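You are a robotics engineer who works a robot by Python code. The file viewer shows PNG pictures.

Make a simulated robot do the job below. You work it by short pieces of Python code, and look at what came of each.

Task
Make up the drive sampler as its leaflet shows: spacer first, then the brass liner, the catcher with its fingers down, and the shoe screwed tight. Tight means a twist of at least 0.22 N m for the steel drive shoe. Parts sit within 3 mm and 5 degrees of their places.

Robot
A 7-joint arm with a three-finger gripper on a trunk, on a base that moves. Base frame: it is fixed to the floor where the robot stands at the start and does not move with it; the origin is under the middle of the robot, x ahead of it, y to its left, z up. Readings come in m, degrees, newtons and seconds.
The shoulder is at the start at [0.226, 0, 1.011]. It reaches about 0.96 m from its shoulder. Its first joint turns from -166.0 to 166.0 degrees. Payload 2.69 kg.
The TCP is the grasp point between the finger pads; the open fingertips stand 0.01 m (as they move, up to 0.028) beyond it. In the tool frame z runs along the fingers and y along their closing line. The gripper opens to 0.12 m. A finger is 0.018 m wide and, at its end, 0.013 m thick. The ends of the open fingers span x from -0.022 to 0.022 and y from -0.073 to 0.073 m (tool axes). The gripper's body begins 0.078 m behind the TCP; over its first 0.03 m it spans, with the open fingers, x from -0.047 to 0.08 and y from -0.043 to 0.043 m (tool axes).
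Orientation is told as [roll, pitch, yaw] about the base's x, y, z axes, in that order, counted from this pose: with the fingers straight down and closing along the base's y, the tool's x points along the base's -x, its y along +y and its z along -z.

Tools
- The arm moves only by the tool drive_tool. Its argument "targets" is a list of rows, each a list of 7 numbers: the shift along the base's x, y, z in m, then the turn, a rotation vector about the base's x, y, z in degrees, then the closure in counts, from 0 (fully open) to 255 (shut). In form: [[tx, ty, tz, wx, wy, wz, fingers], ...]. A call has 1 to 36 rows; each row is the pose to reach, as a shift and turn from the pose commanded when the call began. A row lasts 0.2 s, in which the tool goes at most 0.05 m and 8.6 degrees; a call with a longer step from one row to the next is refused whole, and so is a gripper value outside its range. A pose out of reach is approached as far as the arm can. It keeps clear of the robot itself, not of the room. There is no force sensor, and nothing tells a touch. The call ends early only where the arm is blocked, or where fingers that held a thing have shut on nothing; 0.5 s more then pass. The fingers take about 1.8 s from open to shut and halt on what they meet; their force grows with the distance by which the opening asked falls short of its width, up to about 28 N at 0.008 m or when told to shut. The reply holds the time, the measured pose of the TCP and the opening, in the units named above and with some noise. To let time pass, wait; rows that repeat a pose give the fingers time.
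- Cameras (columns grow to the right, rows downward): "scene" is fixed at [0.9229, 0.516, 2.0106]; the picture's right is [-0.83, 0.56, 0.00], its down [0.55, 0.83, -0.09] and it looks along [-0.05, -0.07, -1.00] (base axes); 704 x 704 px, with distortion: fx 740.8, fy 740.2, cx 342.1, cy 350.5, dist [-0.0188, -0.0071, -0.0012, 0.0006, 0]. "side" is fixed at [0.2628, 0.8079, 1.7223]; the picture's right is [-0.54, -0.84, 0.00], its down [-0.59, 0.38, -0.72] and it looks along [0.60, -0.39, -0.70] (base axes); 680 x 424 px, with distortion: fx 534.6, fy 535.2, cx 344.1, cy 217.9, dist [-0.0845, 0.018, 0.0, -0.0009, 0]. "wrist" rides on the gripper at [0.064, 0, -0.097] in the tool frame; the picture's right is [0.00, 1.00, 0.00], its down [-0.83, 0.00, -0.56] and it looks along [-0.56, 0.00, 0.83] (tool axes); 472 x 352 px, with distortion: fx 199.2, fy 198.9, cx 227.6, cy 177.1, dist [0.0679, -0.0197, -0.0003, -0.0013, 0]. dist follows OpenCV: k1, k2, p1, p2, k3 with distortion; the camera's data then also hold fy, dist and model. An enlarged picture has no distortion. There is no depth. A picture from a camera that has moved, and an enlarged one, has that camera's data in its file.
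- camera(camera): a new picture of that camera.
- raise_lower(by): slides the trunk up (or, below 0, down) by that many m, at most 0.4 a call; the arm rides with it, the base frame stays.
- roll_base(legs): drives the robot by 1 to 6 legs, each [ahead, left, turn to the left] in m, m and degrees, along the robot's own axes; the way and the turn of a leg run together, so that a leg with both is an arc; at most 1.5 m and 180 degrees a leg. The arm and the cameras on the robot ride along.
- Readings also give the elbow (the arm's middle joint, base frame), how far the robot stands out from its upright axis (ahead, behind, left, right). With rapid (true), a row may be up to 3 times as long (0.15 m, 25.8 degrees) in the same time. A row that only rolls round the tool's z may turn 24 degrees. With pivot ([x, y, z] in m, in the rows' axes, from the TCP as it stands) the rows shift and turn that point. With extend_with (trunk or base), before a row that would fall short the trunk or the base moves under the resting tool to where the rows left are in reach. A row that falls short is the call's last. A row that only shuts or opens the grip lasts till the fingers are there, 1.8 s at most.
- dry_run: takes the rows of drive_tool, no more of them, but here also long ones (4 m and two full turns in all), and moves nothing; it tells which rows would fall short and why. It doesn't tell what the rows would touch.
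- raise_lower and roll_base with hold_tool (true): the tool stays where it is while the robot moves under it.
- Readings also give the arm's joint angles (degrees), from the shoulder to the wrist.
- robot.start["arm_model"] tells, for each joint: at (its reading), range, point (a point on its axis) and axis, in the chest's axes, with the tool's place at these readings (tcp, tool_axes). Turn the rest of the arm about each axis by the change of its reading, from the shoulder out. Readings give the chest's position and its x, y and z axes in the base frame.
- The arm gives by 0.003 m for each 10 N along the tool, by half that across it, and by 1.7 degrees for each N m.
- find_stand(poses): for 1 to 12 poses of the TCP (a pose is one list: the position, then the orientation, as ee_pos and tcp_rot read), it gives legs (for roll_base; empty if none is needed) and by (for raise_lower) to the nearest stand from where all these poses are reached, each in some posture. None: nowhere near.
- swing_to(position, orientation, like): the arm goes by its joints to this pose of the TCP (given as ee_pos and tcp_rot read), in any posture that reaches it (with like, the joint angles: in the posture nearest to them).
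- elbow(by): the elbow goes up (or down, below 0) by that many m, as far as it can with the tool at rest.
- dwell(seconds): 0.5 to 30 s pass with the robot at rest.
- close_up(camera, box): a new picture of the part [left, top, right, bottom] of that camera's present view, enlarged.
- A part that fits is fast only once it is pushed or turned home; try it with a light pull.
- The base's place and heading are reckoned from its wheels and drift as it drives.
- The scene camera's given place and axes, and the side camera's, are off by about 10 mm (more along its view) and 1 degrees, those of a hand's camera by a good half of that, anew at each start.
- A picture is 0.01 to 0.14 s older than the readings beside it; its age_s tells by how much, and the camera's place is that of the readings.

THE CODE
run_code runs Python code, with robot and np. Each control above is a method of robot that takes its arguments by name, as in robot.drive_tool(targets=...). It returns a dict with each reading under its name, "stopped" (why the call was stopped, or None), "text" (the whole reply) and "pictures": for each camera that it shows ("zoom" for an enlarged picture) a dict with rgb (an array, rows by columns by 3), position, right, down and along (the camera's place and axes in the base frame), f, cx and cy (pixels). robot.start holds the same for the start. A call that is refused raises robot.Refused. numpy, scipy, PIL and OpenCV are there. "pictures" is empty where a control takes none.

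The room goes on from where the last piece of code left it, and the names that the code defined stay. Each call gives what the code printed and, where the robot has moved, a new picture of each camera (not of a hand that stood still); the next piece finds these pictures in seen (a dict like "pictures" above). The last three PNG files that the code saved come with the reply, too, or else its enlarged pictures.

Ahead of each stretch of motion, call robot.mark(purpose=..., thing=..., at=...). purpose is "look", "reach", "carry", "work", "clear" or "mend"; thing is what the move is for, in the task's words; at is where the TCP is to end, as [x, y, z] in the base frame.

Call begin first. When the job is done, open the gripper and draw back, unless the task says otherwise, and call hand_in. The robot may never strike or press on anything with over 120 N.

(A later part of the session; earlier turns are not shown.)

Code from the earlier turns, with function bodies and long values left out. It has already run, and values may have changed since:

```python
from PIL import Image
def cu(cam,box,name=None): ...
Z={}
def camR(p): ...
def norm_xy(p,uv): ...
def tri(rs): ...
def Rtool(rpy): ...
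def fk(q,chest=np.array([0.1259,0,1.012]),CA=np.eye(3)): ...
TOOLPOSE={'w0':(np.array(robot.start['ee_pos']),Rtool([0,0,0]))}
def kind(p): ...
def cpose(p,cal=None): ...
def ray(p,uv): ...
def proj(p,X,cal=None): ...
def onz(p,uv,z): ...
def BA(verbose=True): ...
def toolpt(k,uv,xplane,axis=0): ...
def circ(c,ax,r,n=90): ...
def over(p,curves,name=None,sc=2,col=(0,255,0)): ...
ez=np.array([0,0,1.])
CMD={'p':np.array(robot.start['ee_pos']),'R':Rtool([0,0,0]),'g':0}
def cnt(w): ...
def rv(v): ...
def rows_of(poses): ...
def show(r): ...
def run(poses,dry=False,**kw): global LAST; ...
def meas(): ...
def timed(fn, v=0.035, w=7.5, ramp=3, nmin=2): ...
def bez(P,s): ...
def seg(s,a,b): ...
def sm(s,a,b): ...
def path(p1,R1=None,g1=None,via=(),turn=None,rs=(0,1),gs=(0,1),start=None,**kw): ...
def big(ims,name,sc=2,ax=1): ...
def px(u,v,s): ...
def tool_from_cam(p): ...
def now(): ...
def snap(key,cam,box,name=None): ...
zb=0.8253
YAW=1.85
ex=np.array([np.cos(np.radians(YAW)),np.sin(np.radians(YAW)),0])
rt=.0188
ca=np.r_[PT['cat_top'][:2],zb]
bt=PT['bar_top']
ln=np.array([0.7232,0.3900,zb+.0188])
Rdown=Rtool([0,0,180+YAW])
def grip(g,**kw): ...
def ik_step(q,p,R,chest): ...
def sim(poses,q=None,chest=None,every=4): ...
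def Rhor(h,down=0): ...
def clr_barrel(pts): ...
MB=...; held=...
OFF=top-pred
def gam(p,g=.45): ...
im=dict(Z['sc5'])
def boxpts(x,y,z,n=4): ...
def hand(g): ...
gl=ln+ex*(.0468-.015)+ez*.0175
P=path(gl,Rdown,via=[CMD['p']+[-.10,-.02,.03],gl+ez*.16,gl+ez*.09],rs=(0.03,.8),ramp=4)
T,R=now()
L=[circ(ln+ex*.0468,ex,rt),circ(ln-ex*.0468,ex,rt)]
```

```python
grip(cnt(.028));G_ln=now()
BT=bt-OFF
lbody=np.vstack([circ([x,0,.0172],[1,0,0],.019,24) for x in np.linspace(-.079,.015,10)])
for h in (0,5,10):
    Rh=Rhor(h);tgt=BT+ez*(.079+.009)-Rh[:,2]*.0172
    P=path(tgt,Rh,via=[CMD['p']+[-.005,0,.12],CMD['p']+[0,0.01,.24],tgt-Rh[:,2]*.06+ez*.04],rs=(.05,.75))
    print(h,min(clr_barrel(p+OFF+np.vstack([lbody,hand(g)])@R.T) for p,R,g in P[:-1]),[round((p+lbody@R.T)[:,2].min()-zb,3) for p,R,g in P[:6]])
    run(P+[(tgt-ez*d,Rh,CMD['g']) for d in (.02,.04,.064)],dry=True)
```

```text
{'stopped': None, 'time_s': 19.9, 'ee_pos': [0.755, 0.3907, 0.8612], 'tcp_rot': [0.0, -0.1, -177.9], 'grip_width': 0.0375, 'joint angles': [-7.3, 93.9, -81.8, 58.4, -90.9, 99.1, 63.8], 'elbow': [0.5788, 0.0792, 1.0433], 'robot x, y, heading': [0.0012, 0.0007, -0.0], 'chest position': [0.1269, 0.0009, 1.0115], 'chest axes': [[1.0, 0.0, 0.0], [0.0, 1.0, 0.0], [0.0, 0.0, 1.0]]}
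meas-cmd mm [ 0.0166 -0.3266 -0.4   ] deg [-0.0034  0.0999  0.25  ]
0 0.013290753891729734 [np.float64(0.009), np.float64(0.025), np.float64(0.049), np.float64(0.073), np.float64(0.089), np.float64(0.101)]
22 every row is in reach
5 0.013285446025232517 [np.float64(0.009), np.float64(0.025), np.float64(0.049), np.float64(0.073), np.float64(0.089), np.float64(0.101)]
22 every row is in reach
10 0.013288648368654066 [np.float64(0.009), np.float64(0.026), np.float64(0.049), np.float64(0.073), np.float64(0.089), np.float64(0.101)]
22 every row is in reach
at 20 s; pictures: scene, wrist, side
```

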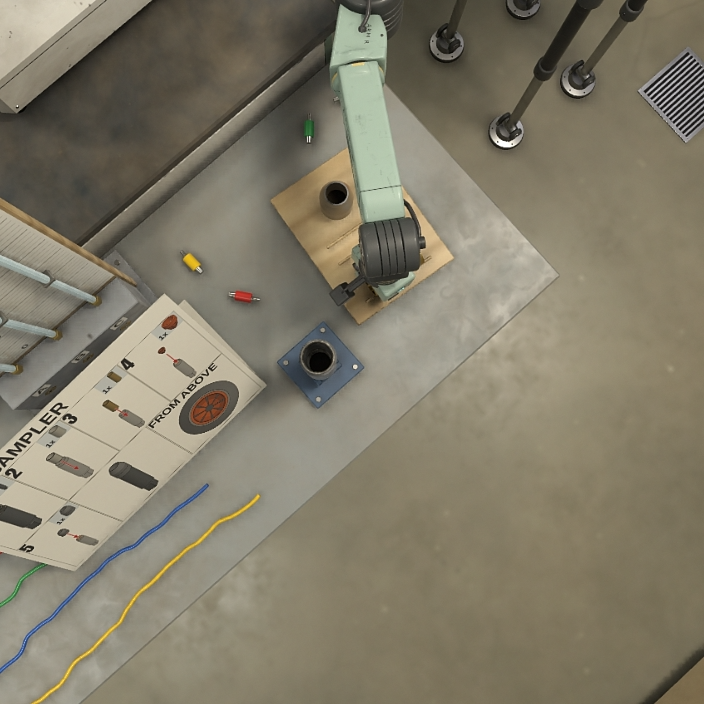

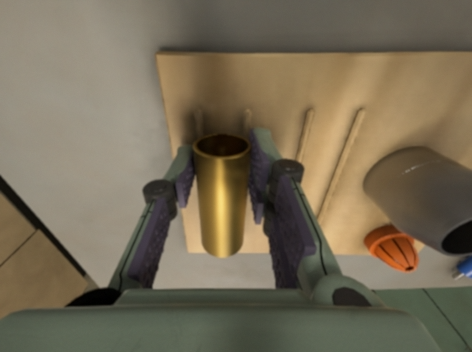

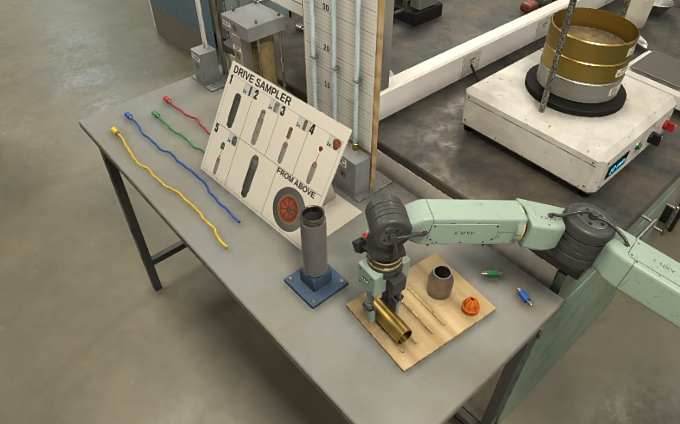

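```python
Rh=Rhor(4);tgt=BT+ez*(.079+.009)-Rh[:,2]*.0172
P=path(tgt,Rh,via=[CMD['p']+[-.005,0,.12],CMD['p']+[0,0.01,.24],tgt-Rh[:,2]*.06+ez*.04],rs=(.05,.75))
robot.mark(purpose='carry',thing='brass liner',at=list(map(float,tgt-ez*.063)))
run(P)
T,R=now();print(T,T-CMD['p'])
snap('w7','wrist',[130,120,320,300]);snap('si7','side',[275,155,375,240]);snap('sc7','scene',[268,305,372,409])
H=held(T+OFF,R,-.0787,.0148,z=.0172)
over(Z['w7'],[c-OFF for c in H+MB],'a',3);over(Z['si7'],H+MB,'b',2);over(Z['sc7'],H+MB,'c',2);
```

```text
{'stopped': None, 'time_s': 24.2, 'ee_pos': [0.889, 0.4518, 1.1172], 'tcp_rot': [15.2, 89.6, -160.9], 'grip_width': 0.0375, 'joint angles': [-9.2, 111.3, -102.2, 73.3, -157.0, 75.3, 94.8], 'elbow': [0.5534, 0.0845, 1.1351], 'robot x, y, heading': [0.0012, 0.0007, -0.0], 'chest position': [0.1265, 0.0001, 1.0109], 'chest axes': [[1.0, 0.0, -0.0002], [0.0, 1.0, -0.0001], [0.0002, 0.0001, 1.0]]}
meas-cmd mm [ 0.5353  0.4474 -0.5476] deg [-0.1312  0.3779 -0.1   ]
[0.8896 0.4517 1.1175] [ 0.0012  0.0004 -0.0002]
at 24 s; pictures: scene, wrist, side, a.png, b.png, c.png
```

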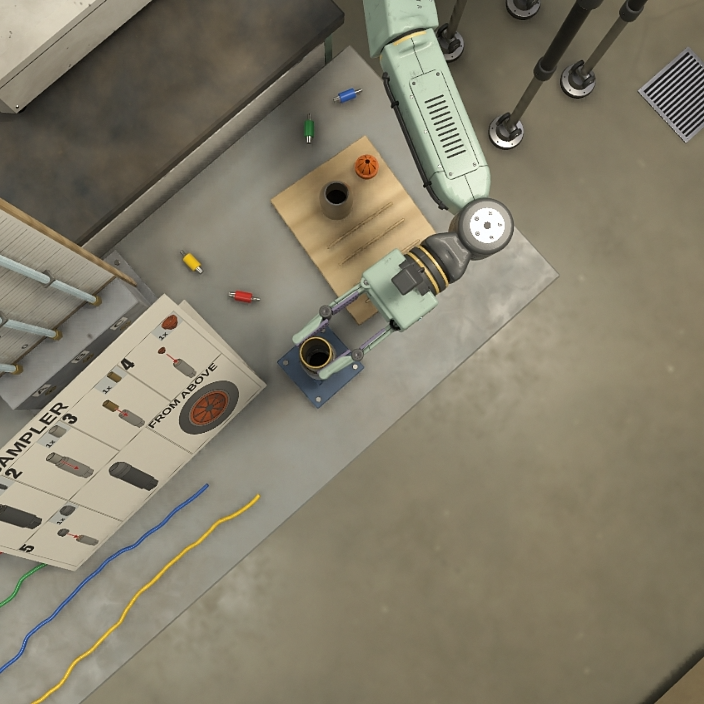

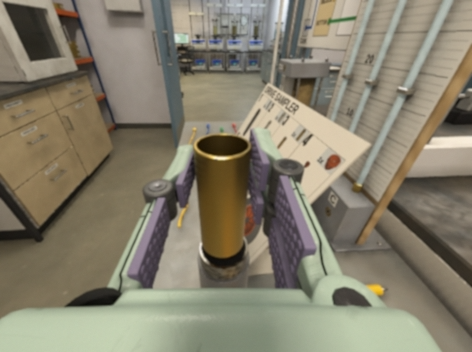

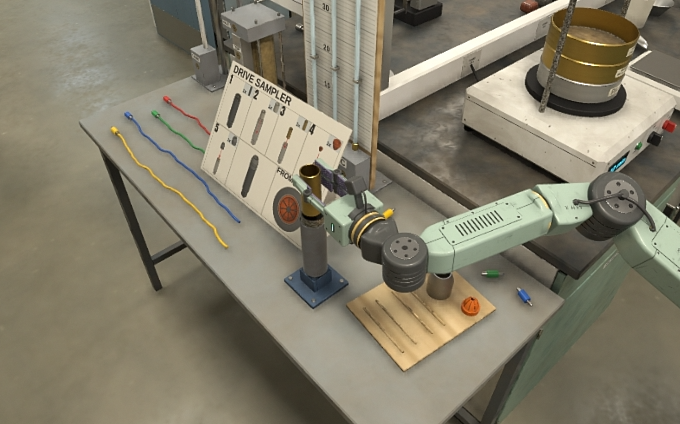

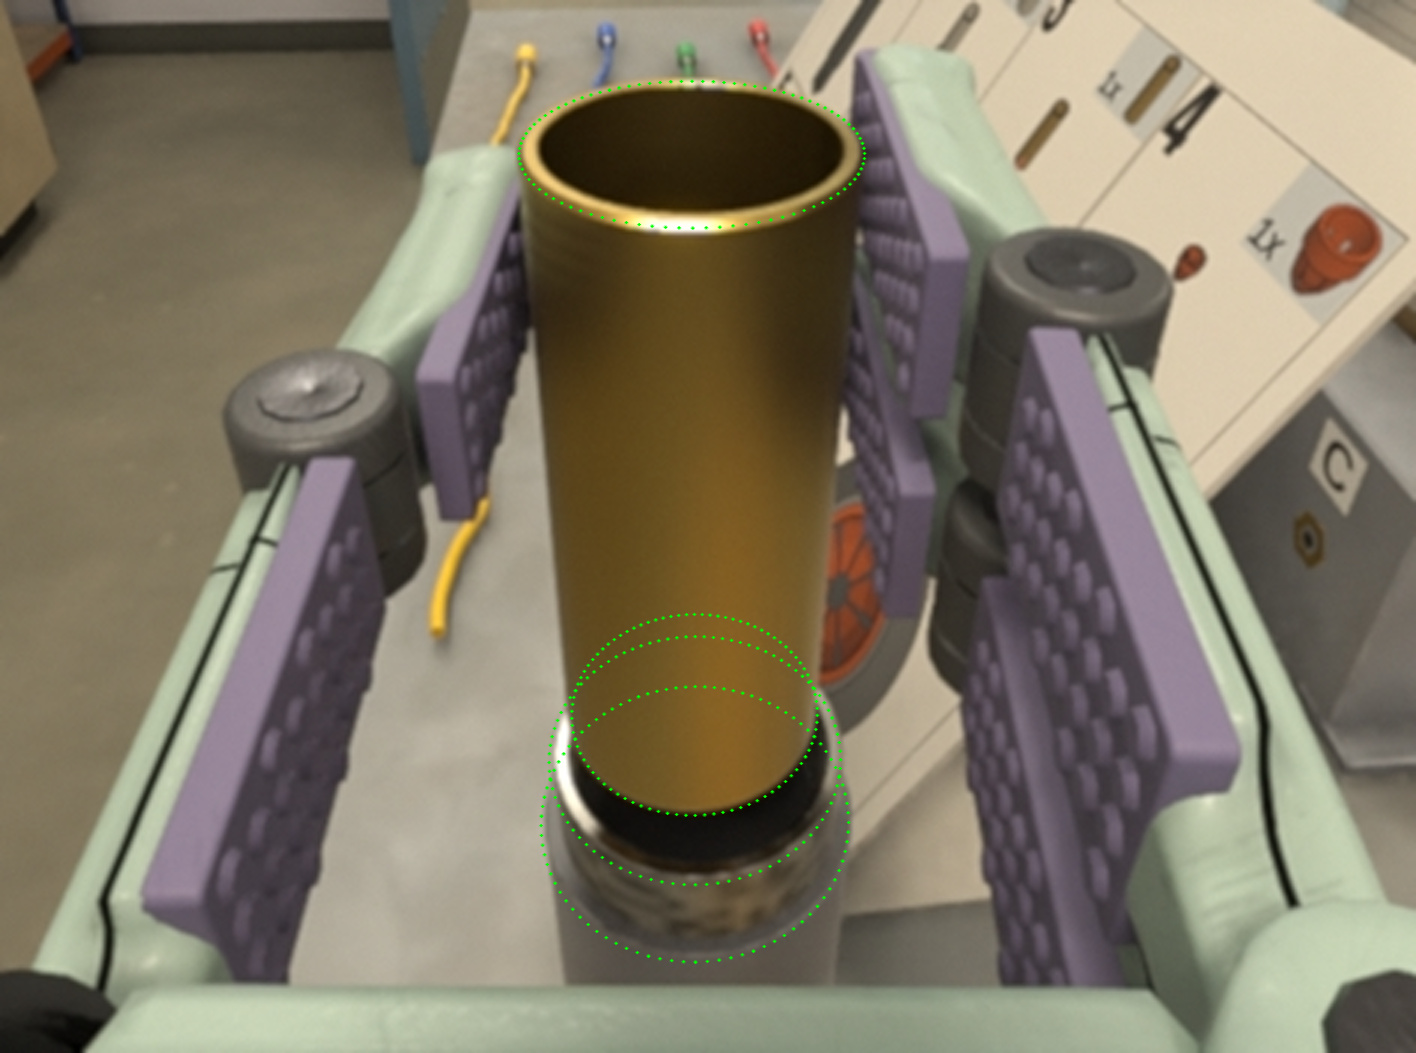

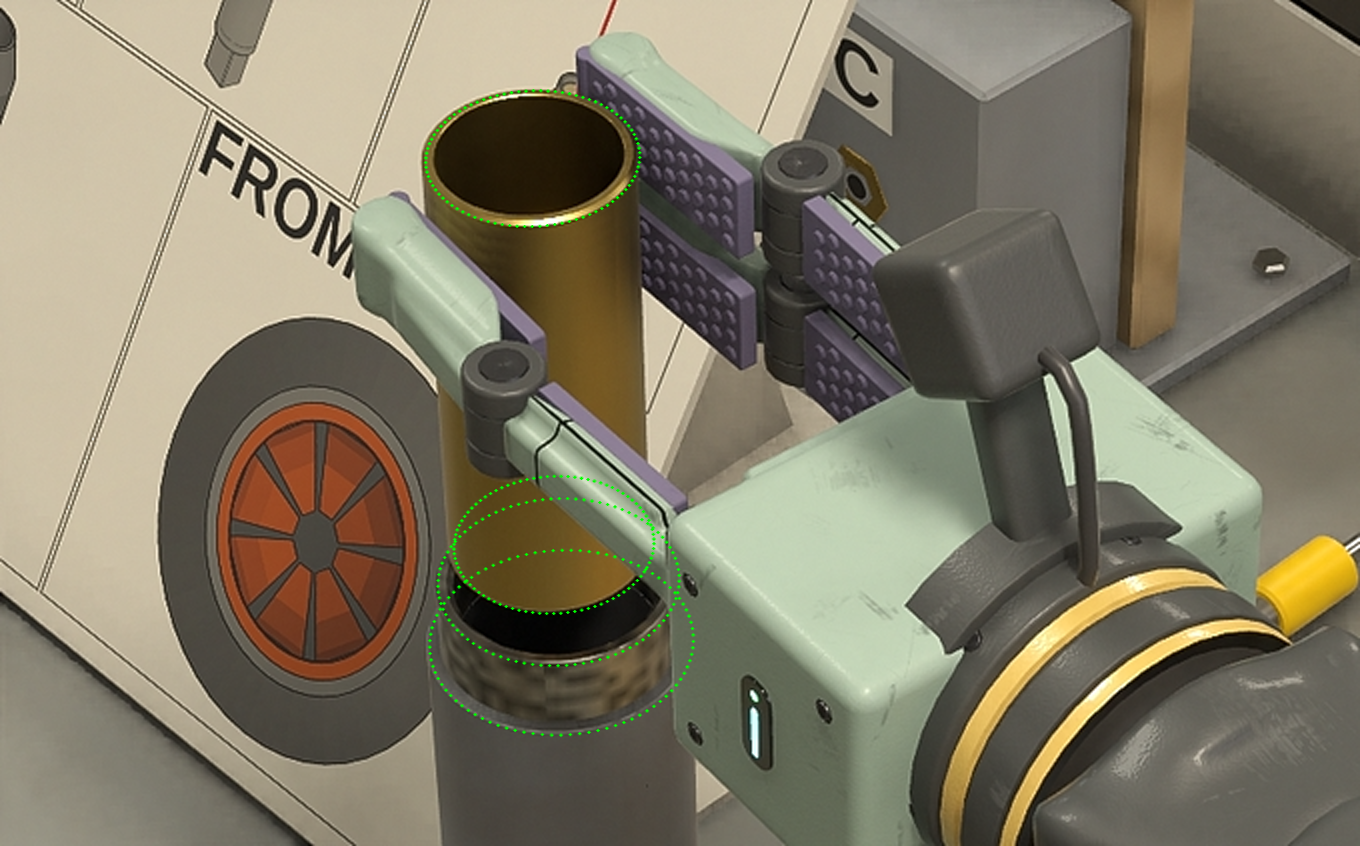

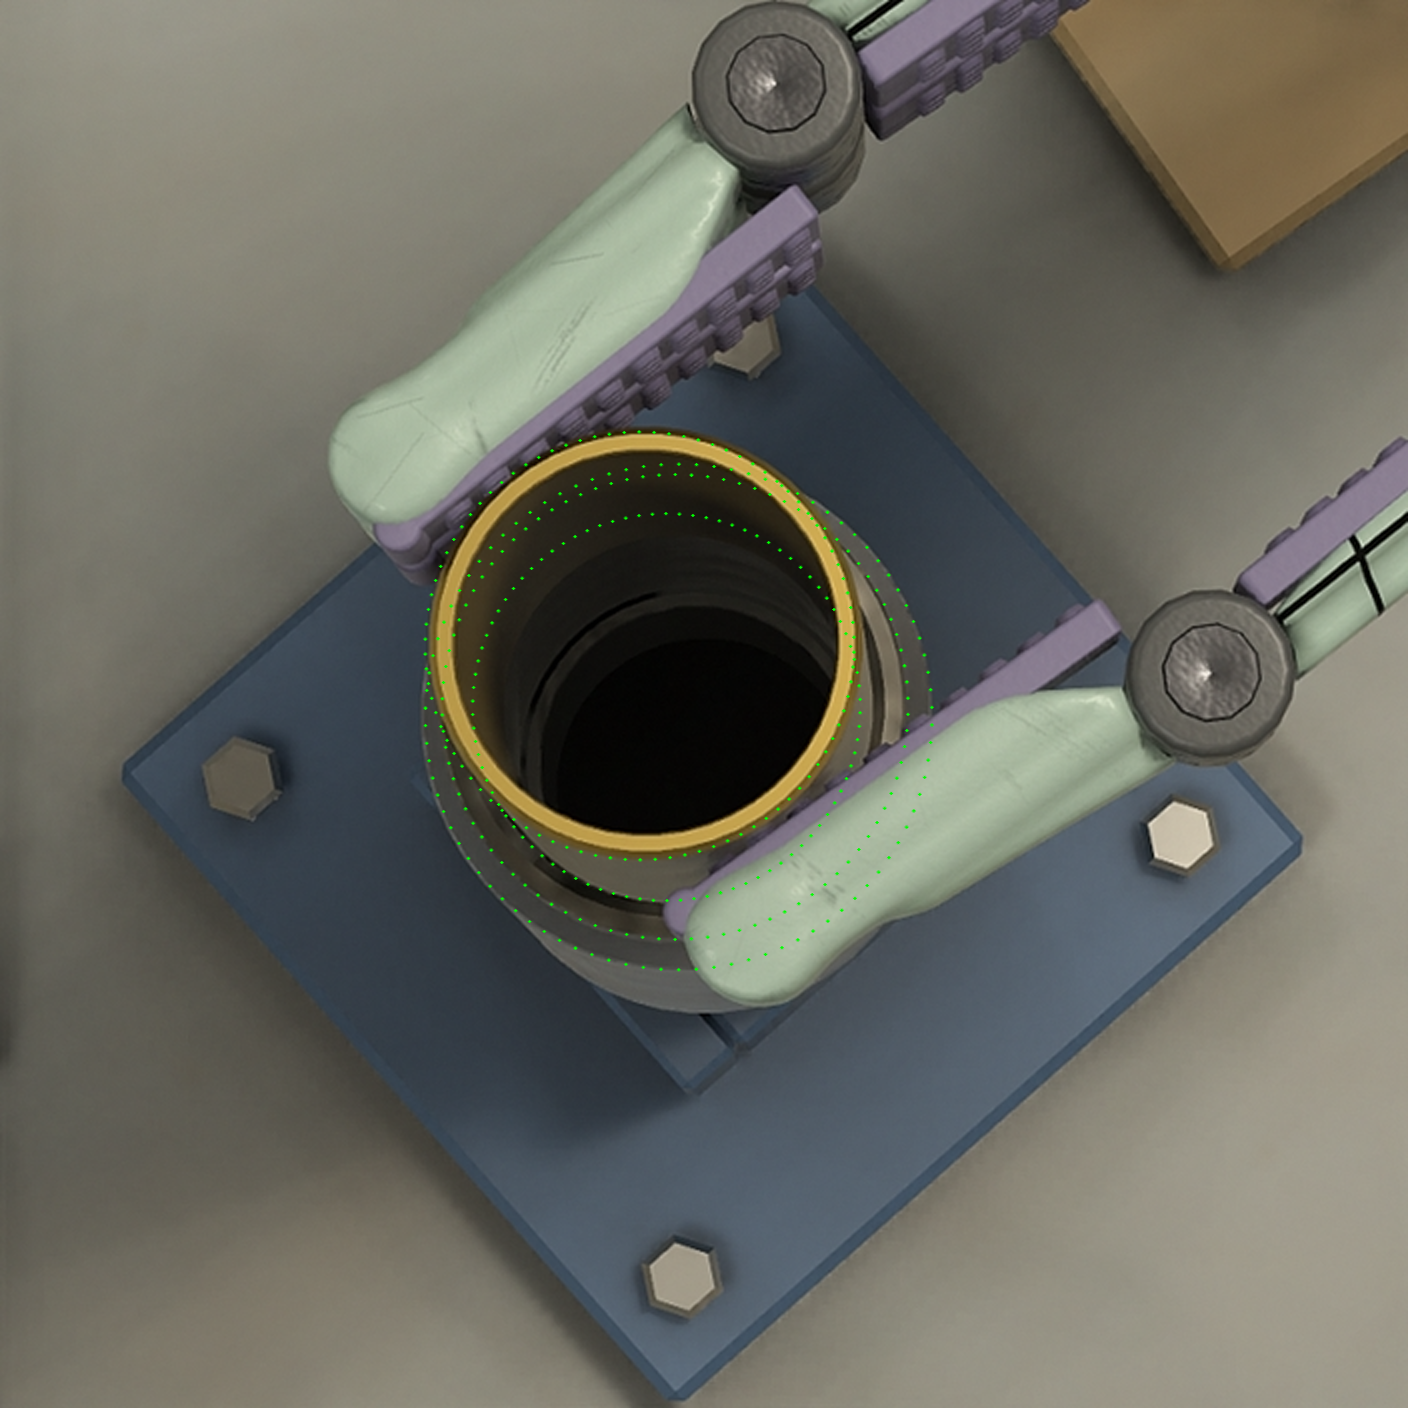

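```python
print(T+OFF+R@[-.0787,0,.0172]-bt,T+OFF+R@[.0148,0,.0172]-bt)
p0=CMD['p'].copy();g=CMD['g'];s=np.array([-.0009,-.0001,0])
P=[(p0+s*a-ez*dz,Rh,g) for a,dz in [(1,.002),(1,.006),(1,.011),(1,.018),(1,.028),(1,.040),(1,.051),(1,.059),(1,.0625)]]
run(P);T,R=now();print(T,T-CMD['p'])
snap('w8','wrist',[130,120,320,300]);snap('si8','side',[275,165,375,240])
H=held(T+OFF,R,-.0787,.0148,z=.0172)
over(Z['w8'],[c-OFF for c in H+MB],'a',2);over(Z['si8'],H+MB,'b',2);
```

```text
[0.0009 0.0001 0.009 ] [0.0012 0.0004 0.1025]
{'stopped': None, 'time_s': 26.3, 'ee_pos': [0.8882, 0.4513, 1.0541], 'tcp_rot': [21.9, 89.7, -154.2], 'grip_width': 0.0375, 'joint angles': [-9.0, 106.5, -104.9, 75.8, -162.0, 77.3, 99.8], 'elbow': [0.563, 0.0859, 1.1046], 'robot x, y, heading': [0.0012, 0.0007, -0.0], 'chest position': [0.1266, 0.0002, 1.0109], 'chest axes': [[1.0, 0.0, -0.0002], [0.0, 1.0, -0.0001], [0.0002, 0.0001, 1.0]]}
meas-cmd mm [ 0.6353  0.0474 -1.1476] deg [-0.1308  0.27   -0.1   ]
[0.8885 0.4514 1.0538] [ 0.0009  0.0001 -0.0014]
at 26 s; pictures: scene, wrist, side, a.png, b.png
```

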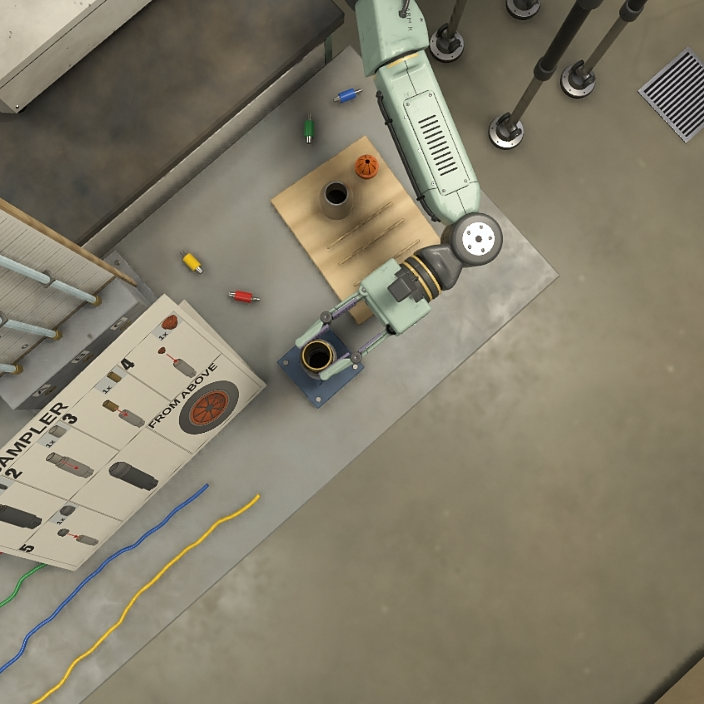

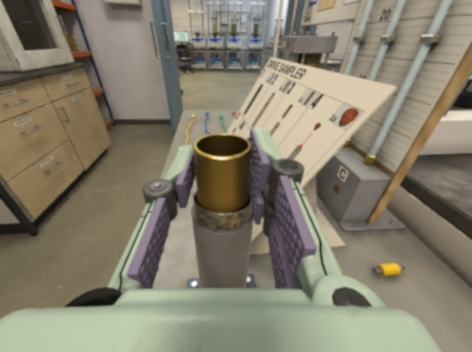

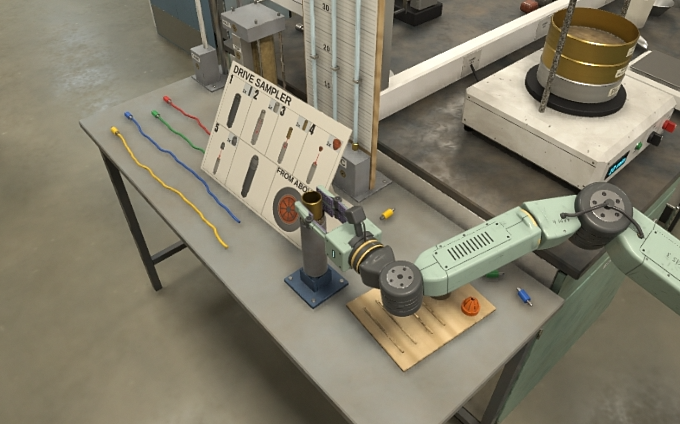

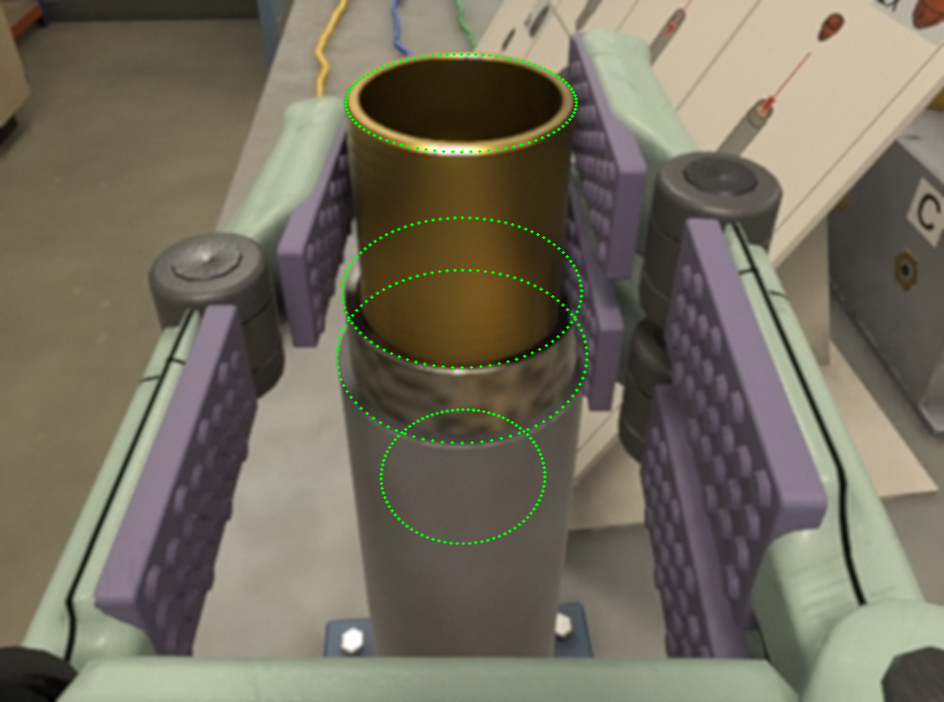

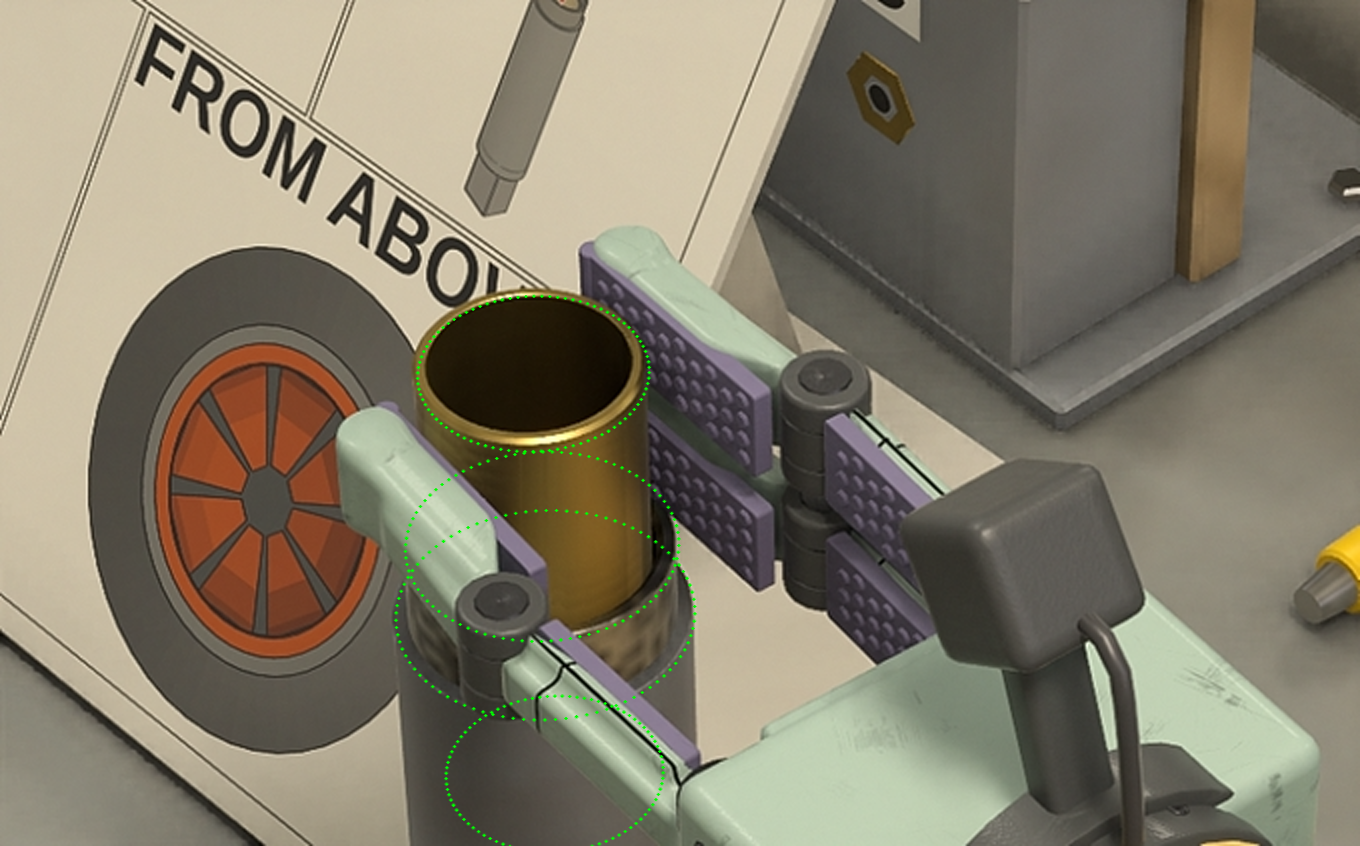

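```python
robot.mark(purpose='clear',thing='brass liner',at=list(map(float,CMD['p'])))
grip(cnt(.054))
snap('sc9','scene',[283,322,353,392]);snap('w9','wrist',[170,150,280,240]);snap('si9','side',[280,192,350,236])
over(Z['si9'],[circ(bt-ez*.012,ez,.0188)],'a',2);big([Z['w9']],'b',2);big([Z['sc9']],'c',1)
```

```text
{'stopped': None, 'time_s': 27.1, 'ee_pos': [0.8881, 0.4514, 1.0544], 'tcp_rot': [-83.2, 89.7, 100.6], 'grip_width': 0.0538, 'joint angles': [-9.1, 106.4, -104.9, 75.8, -162.4, 77.3, 100.3], 'elbow': [0.5637, 0.0888, 1.1059], 'robot x, y, heading': [0.0012, 0.0007, -0.0], 'chest position': [0.1264, 0.0001, 1.011], 'chest axes': [[1.0, 0.0, 0.0], [0.0, 1.0, 0.0], [0.0, 0.0, 1.0]]}
meas-cmd mm [ 0.5353  0.1474 -0.8476] deg [ 0.2948  0.0557 -0.2   ]
at 27 s; pictures: scene, wrist, side, a.png, b.png, c.png
```

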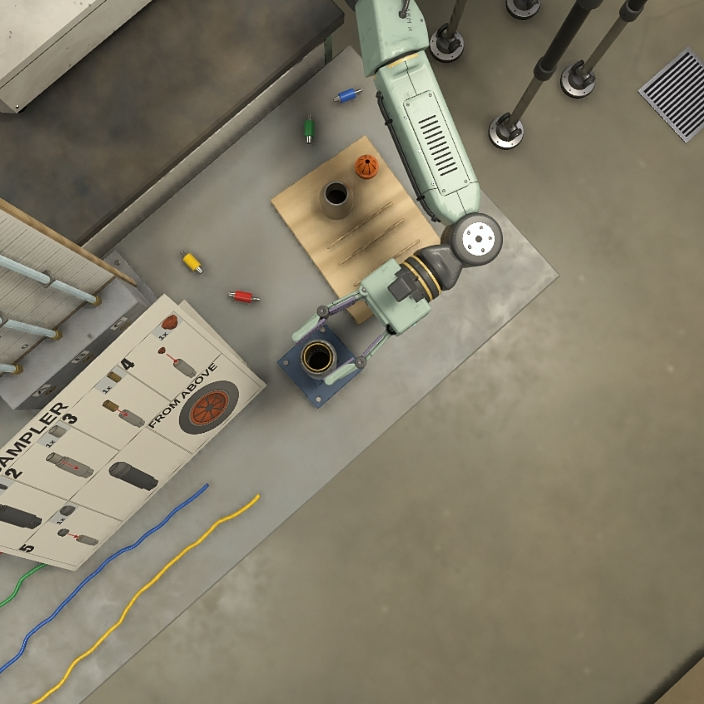

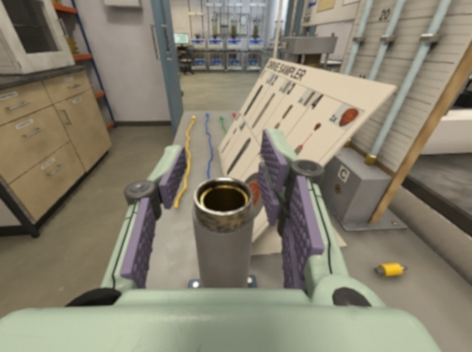

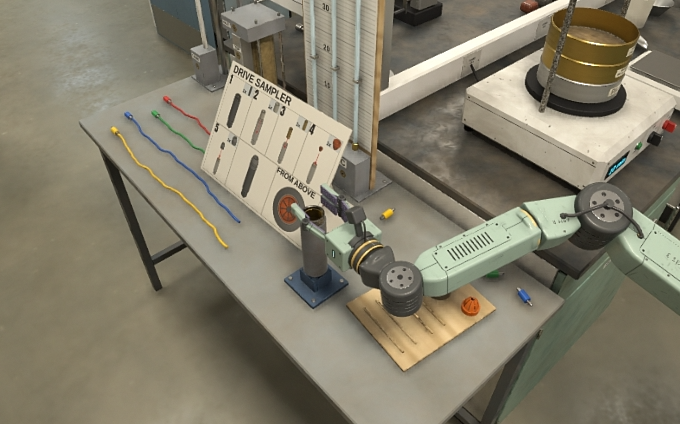

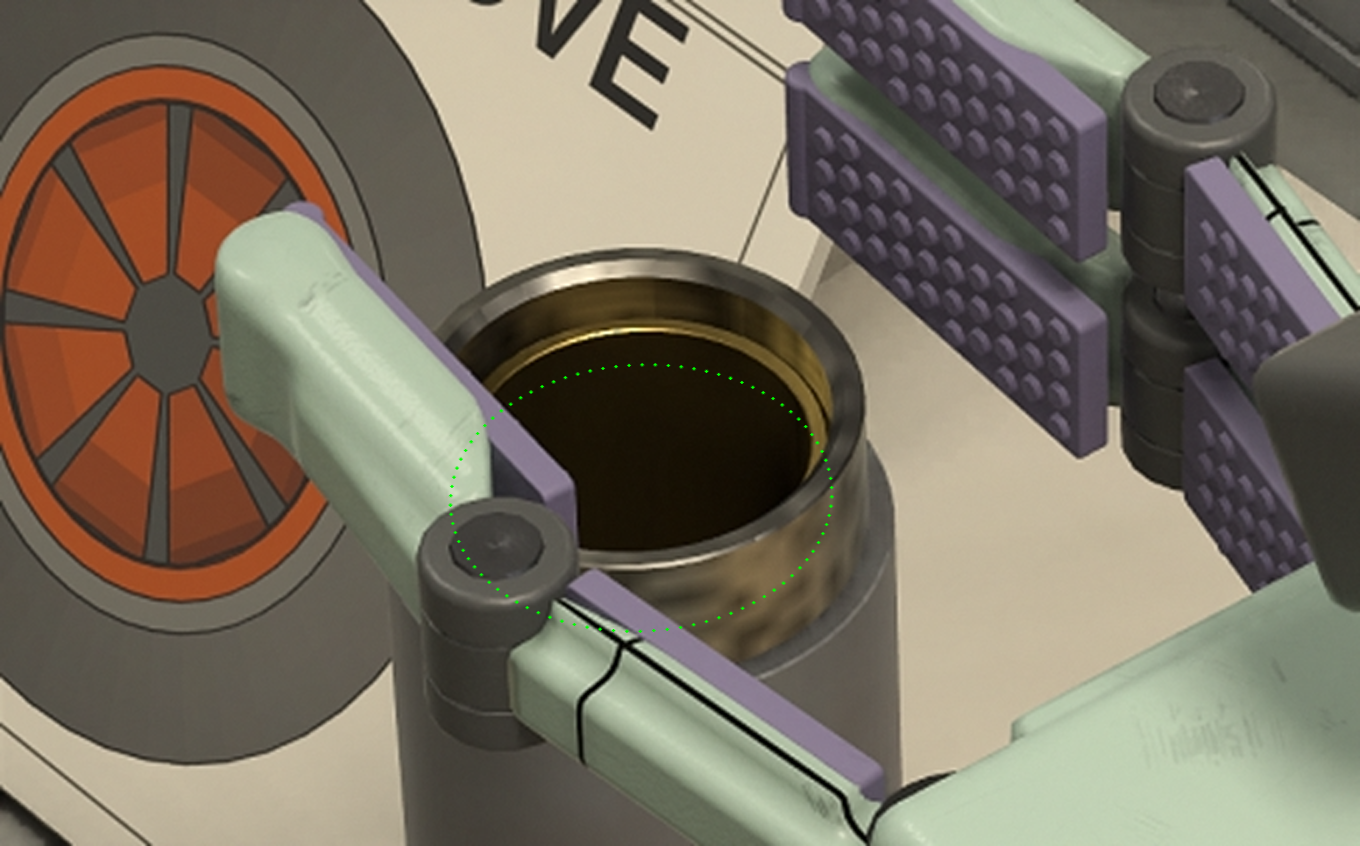

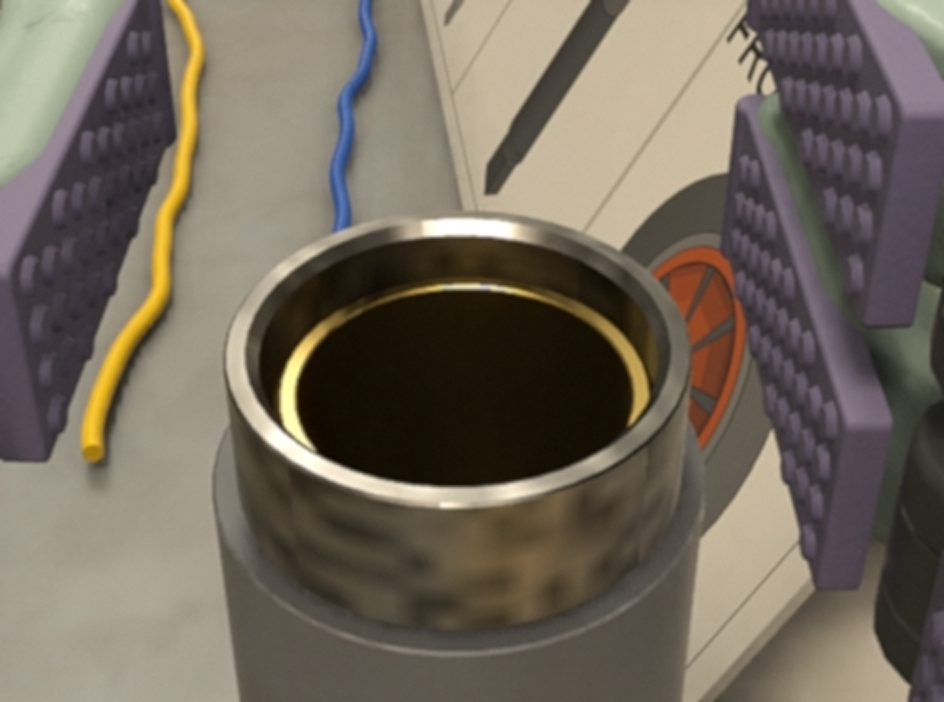

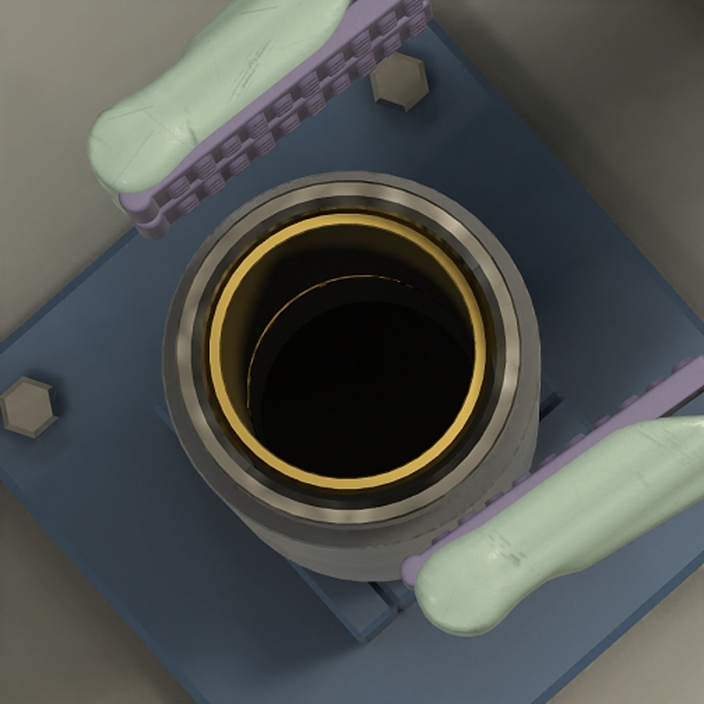

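```python
a=over(Z['si_base'],[circ(bt-ez*.150,ez,.0252)],None,2)
T,R=TOOLPOSE['si6'];hw=.0268
tips=np.array([[x,hw,.0272] for x in(.0216,.0044,-.0044,-.0216)]+[[-.0086,-hw,.0272]])
b=over(Z['si6'],[T+tips@R.T],None,2,(255,0,0))
big([a[:500],b[200:700]],'a',ax=0)
PHI=74
Rp=Rhor(YAW,PHI);hT=.0009+.022*np.cos(np.radians(PHI))+.028*np.sin(np.radians(PHI))
zc=(hT-.0065*np.cos(np.radians(PHI))-.009)/np.sin(np.radians(PHI));cin=np.array([-.0065,0,zc])
gc=ca+ez*.009-Rp@cin;print(gc,cin)
Rs=Rhor(YAW,90-PHI)
P1=path(gc+ez*.004,Rp,via=[CMD['p']+[-.10,-.01,.03],gc+[0,0.02,.15],gc+[-.005,0,.08]],rs=(0.03,.8),ramp=4)
print(min(clr_barrel(p+OFF+hand(g)@R.T) for p,R,g in P1[1:]))
q=sim(P1)
for yy in (0.3135,0.3885):
    rest=np.array([0.705,yy,zb+.0195]);gs_=rest-Rs@cin
    P2=path(gs_,Rs,via=[gc+[-.01,0,.06],gs_+[-.01,0,.06]],rs=(.1,.9),start=(gc,Rp,CMD['g']));sim(P2,q);run(P1+P2,dry=True)
```

```text
[0.6651 0.2243 0.8592] [-0.0065  0.      0.024 ]
0.009915029087219607
0 [0.881 0.45  1.057] [  -9.  107. -105.   78. -162.   78.  100.] elb [0.56 0.09 1.11] wr [0.65 0.43 1.06] 0.0
4 [0.8   0.404 1.056] [   1.  112.  -96.   98. -148.   89.   98.] elb [0.56 0.03 1.14] wr [0.57 0.39 1.1 ] 0.0
8 [0.725 0.323 1.02 ] [  14.  110.  -79.  109. -118.   96.   91.] elb [ 0.56 -0.05  1.14] wr [0.54 0.31 1.17] 0.0
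12 [0.677 0.252 0.958] [ 22. 101. -73. 110. -95. 101.  85.] elb [ 0.56 -0.1   1.09] wr [0.59 0.25 1.18] 0.0
16 [0.665 0.224 0.87 ] [ 27.  94. -79. 116. -98.  97.  85.] elb [ 0.56 -0.13  1.04] wr [0.6  0.22 1.1 ] 0.0
17 [0.665 0.224 0.863] [ 27.  93. -80. 116. -99.  97.  86.] elb [ 0.56 -0.13  1.04] wr [0.6  0.22 1.09] 0.0001
0 [0.664 0.225 0.868] [ 27.  94. -79. 116. -98.  97.  86.] elb [ 0.56 -0.13  1.04] wr [0.6  0.22 1.09] 0.0
4 [0.665 0.26  0.903] [  23.  100.  -82.  124. -115.   97.   98.] elb [ 0.57 -0.1   1.08] wr [0.52 0.25 1.09] 0.0
8 [0.675 0.297 0.893] [  11.  104. -102.  129. -146.  104.  117.] elb [ 0.58 -0.03  1.09] wr [0.46 0.29 0.98] 0.0
11 [0.684 0.313 0.858] [   5.  101. -111.  125. -156.  106.  121.] elb [ 0.58 -0.    1.07] wr [0.46 0.31 0.92] 0.0
30 every row is in reach
0 [0.664 0.225 0.867] [ 27.  94. -80. 116. -98.  97.  86.] elb [ 0.56 -0.13  1.04] wr [0.6  0.22 1.09] 0.0
4 [0.665 0.283 0.902] [  19.  100.  -82.  120. -112.   97.   98.] elb [ 0.57 -0.08  1.08] wr [0.53 0.28 1.1 ] 0.0
8 [0.672 0.346 0.898] [   5.  104.  -99.  121. -139.  102.  114.] elb [0.58 0.01 1.09] wr [0.46 0.34 1.01] 0.0
12 [0.684 0.388 0.858] [  -6.  101. -111.  114. -152.  105.  121.] elb [0.58 0.07 1.07] wr [0.46 0.38 0.92] 0.0001
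31 every row is in reach
at 27 s; pictures: scene, wrist, side, a.png
```

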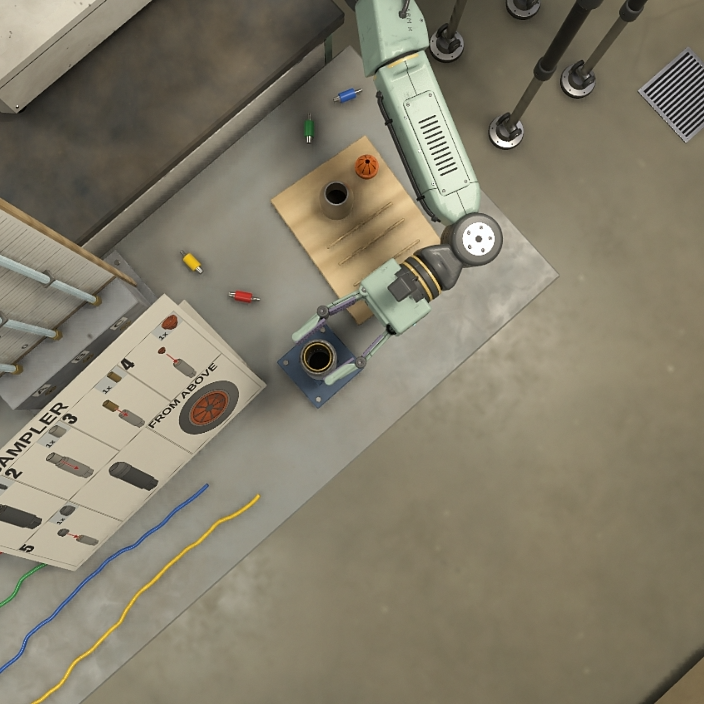

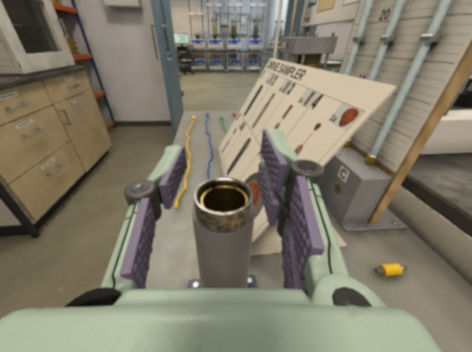

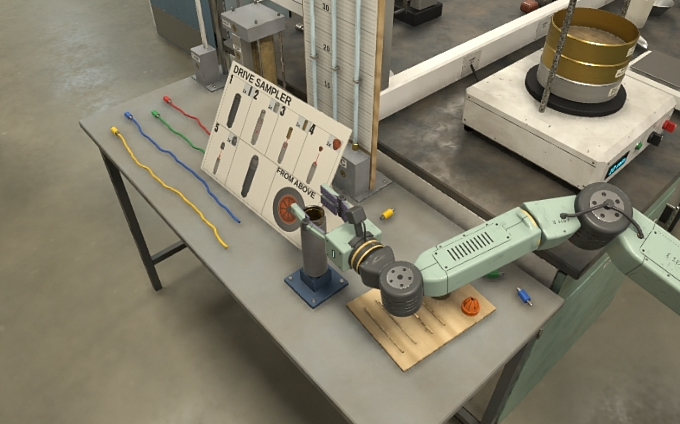

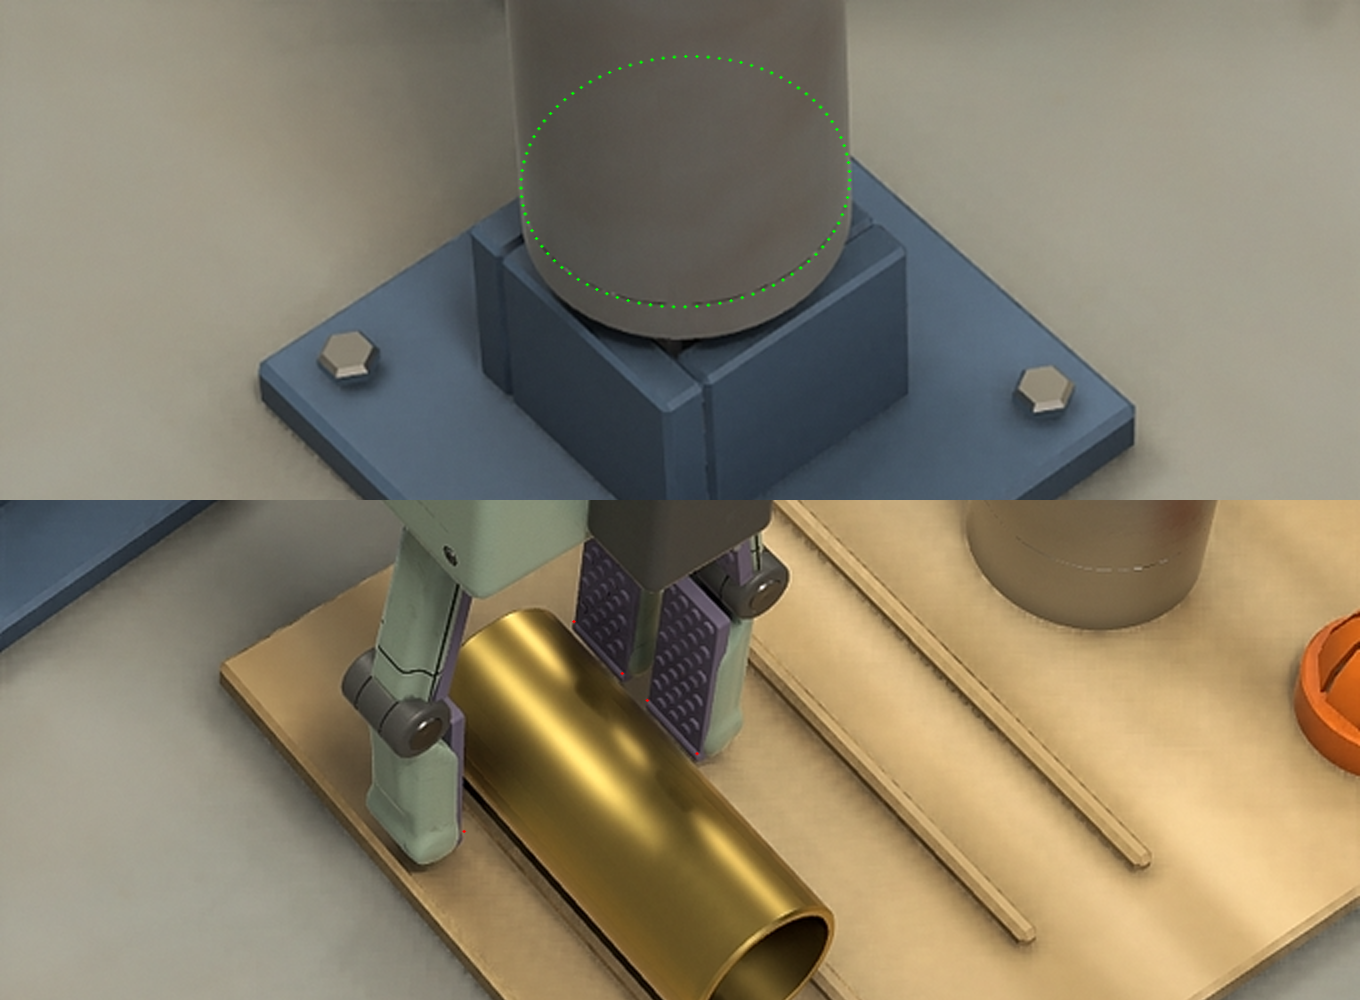

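```python
S0=robot.start['pictures']
bc,e=tri([ray(S0['scene'],(343,14)),ray(S0['side'],(577,271))]);print('bench corner',bc,e)
print('shaker corner',tri([ray(S0['scene'],(-2,95)),ray(S0['side'],(466,92))]))
if bc[2]<0.92:
    P1=path(gc+ez*.006,Rp,via=[CMD['p']+[-.10,-.01,.03],gc+[0,0.01,.15],gc+[-.005,0,.08]],rs=(0.03,.8),ramp=4)
    robot.mark(purpose='reach',thing='catcher',at=list(map(float,gc)))
    run(P1);T,R=now();print(T,T-CMD['p'])
    snap('w10','wrist',[150,115,300,227]);snap('si10','side',[425,270,505,325])
    C=[circ(ca,ez,.0186),circ(ca+ez*.012,ez,.0186),circ(ca+ez*.036,ez,.004,12),T+tips@R.T]
    over(Z['w10'],C,'a',3);over(Z['si10'],C,'b',2)
```

```text
bench corner [0.5792 0.0205 0.9009] [0.002339285251296614, 0.002339285251296363]
shaker corner (array([ 1.0717, -0.0881,  1.0262]), [0.0029670221555971638, 0.002967022155597119])
{'stopped': None, 'time_s': 31.2, 'ee_pos': [0.665, 0.2235, 0.8646], 'tcp_rot': [-0.3, 16.1, -178.1], 'grip_width': 0.0545, 'joint angles': [28.2, 97.8, -82.6, 116.0, -95.8, 91.8, 85.9], 'elbow': [0.5524, -0.1362, 1.0675], 'robot x, y, heading': [0.0012, 0.0006, -0.0], 'chest position': [0.1261, -0.0, 1.0111], 'chest axes': [[1.0, -0.0002, 0.0005], [0.0002, 1.0, 0.0], [-0.0005, 0.0, 1.0]]}
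meas-cmd mm [-0.1055 -0.8276 -0.5793] deg [ 0.2914 -0.0905  0.1329]
[0.6639 0.2252 0.8647] [-0.0012  0.0009 -0.0004]
at 31 s; pictures: scene, wrist, side, a.png, b.png
```

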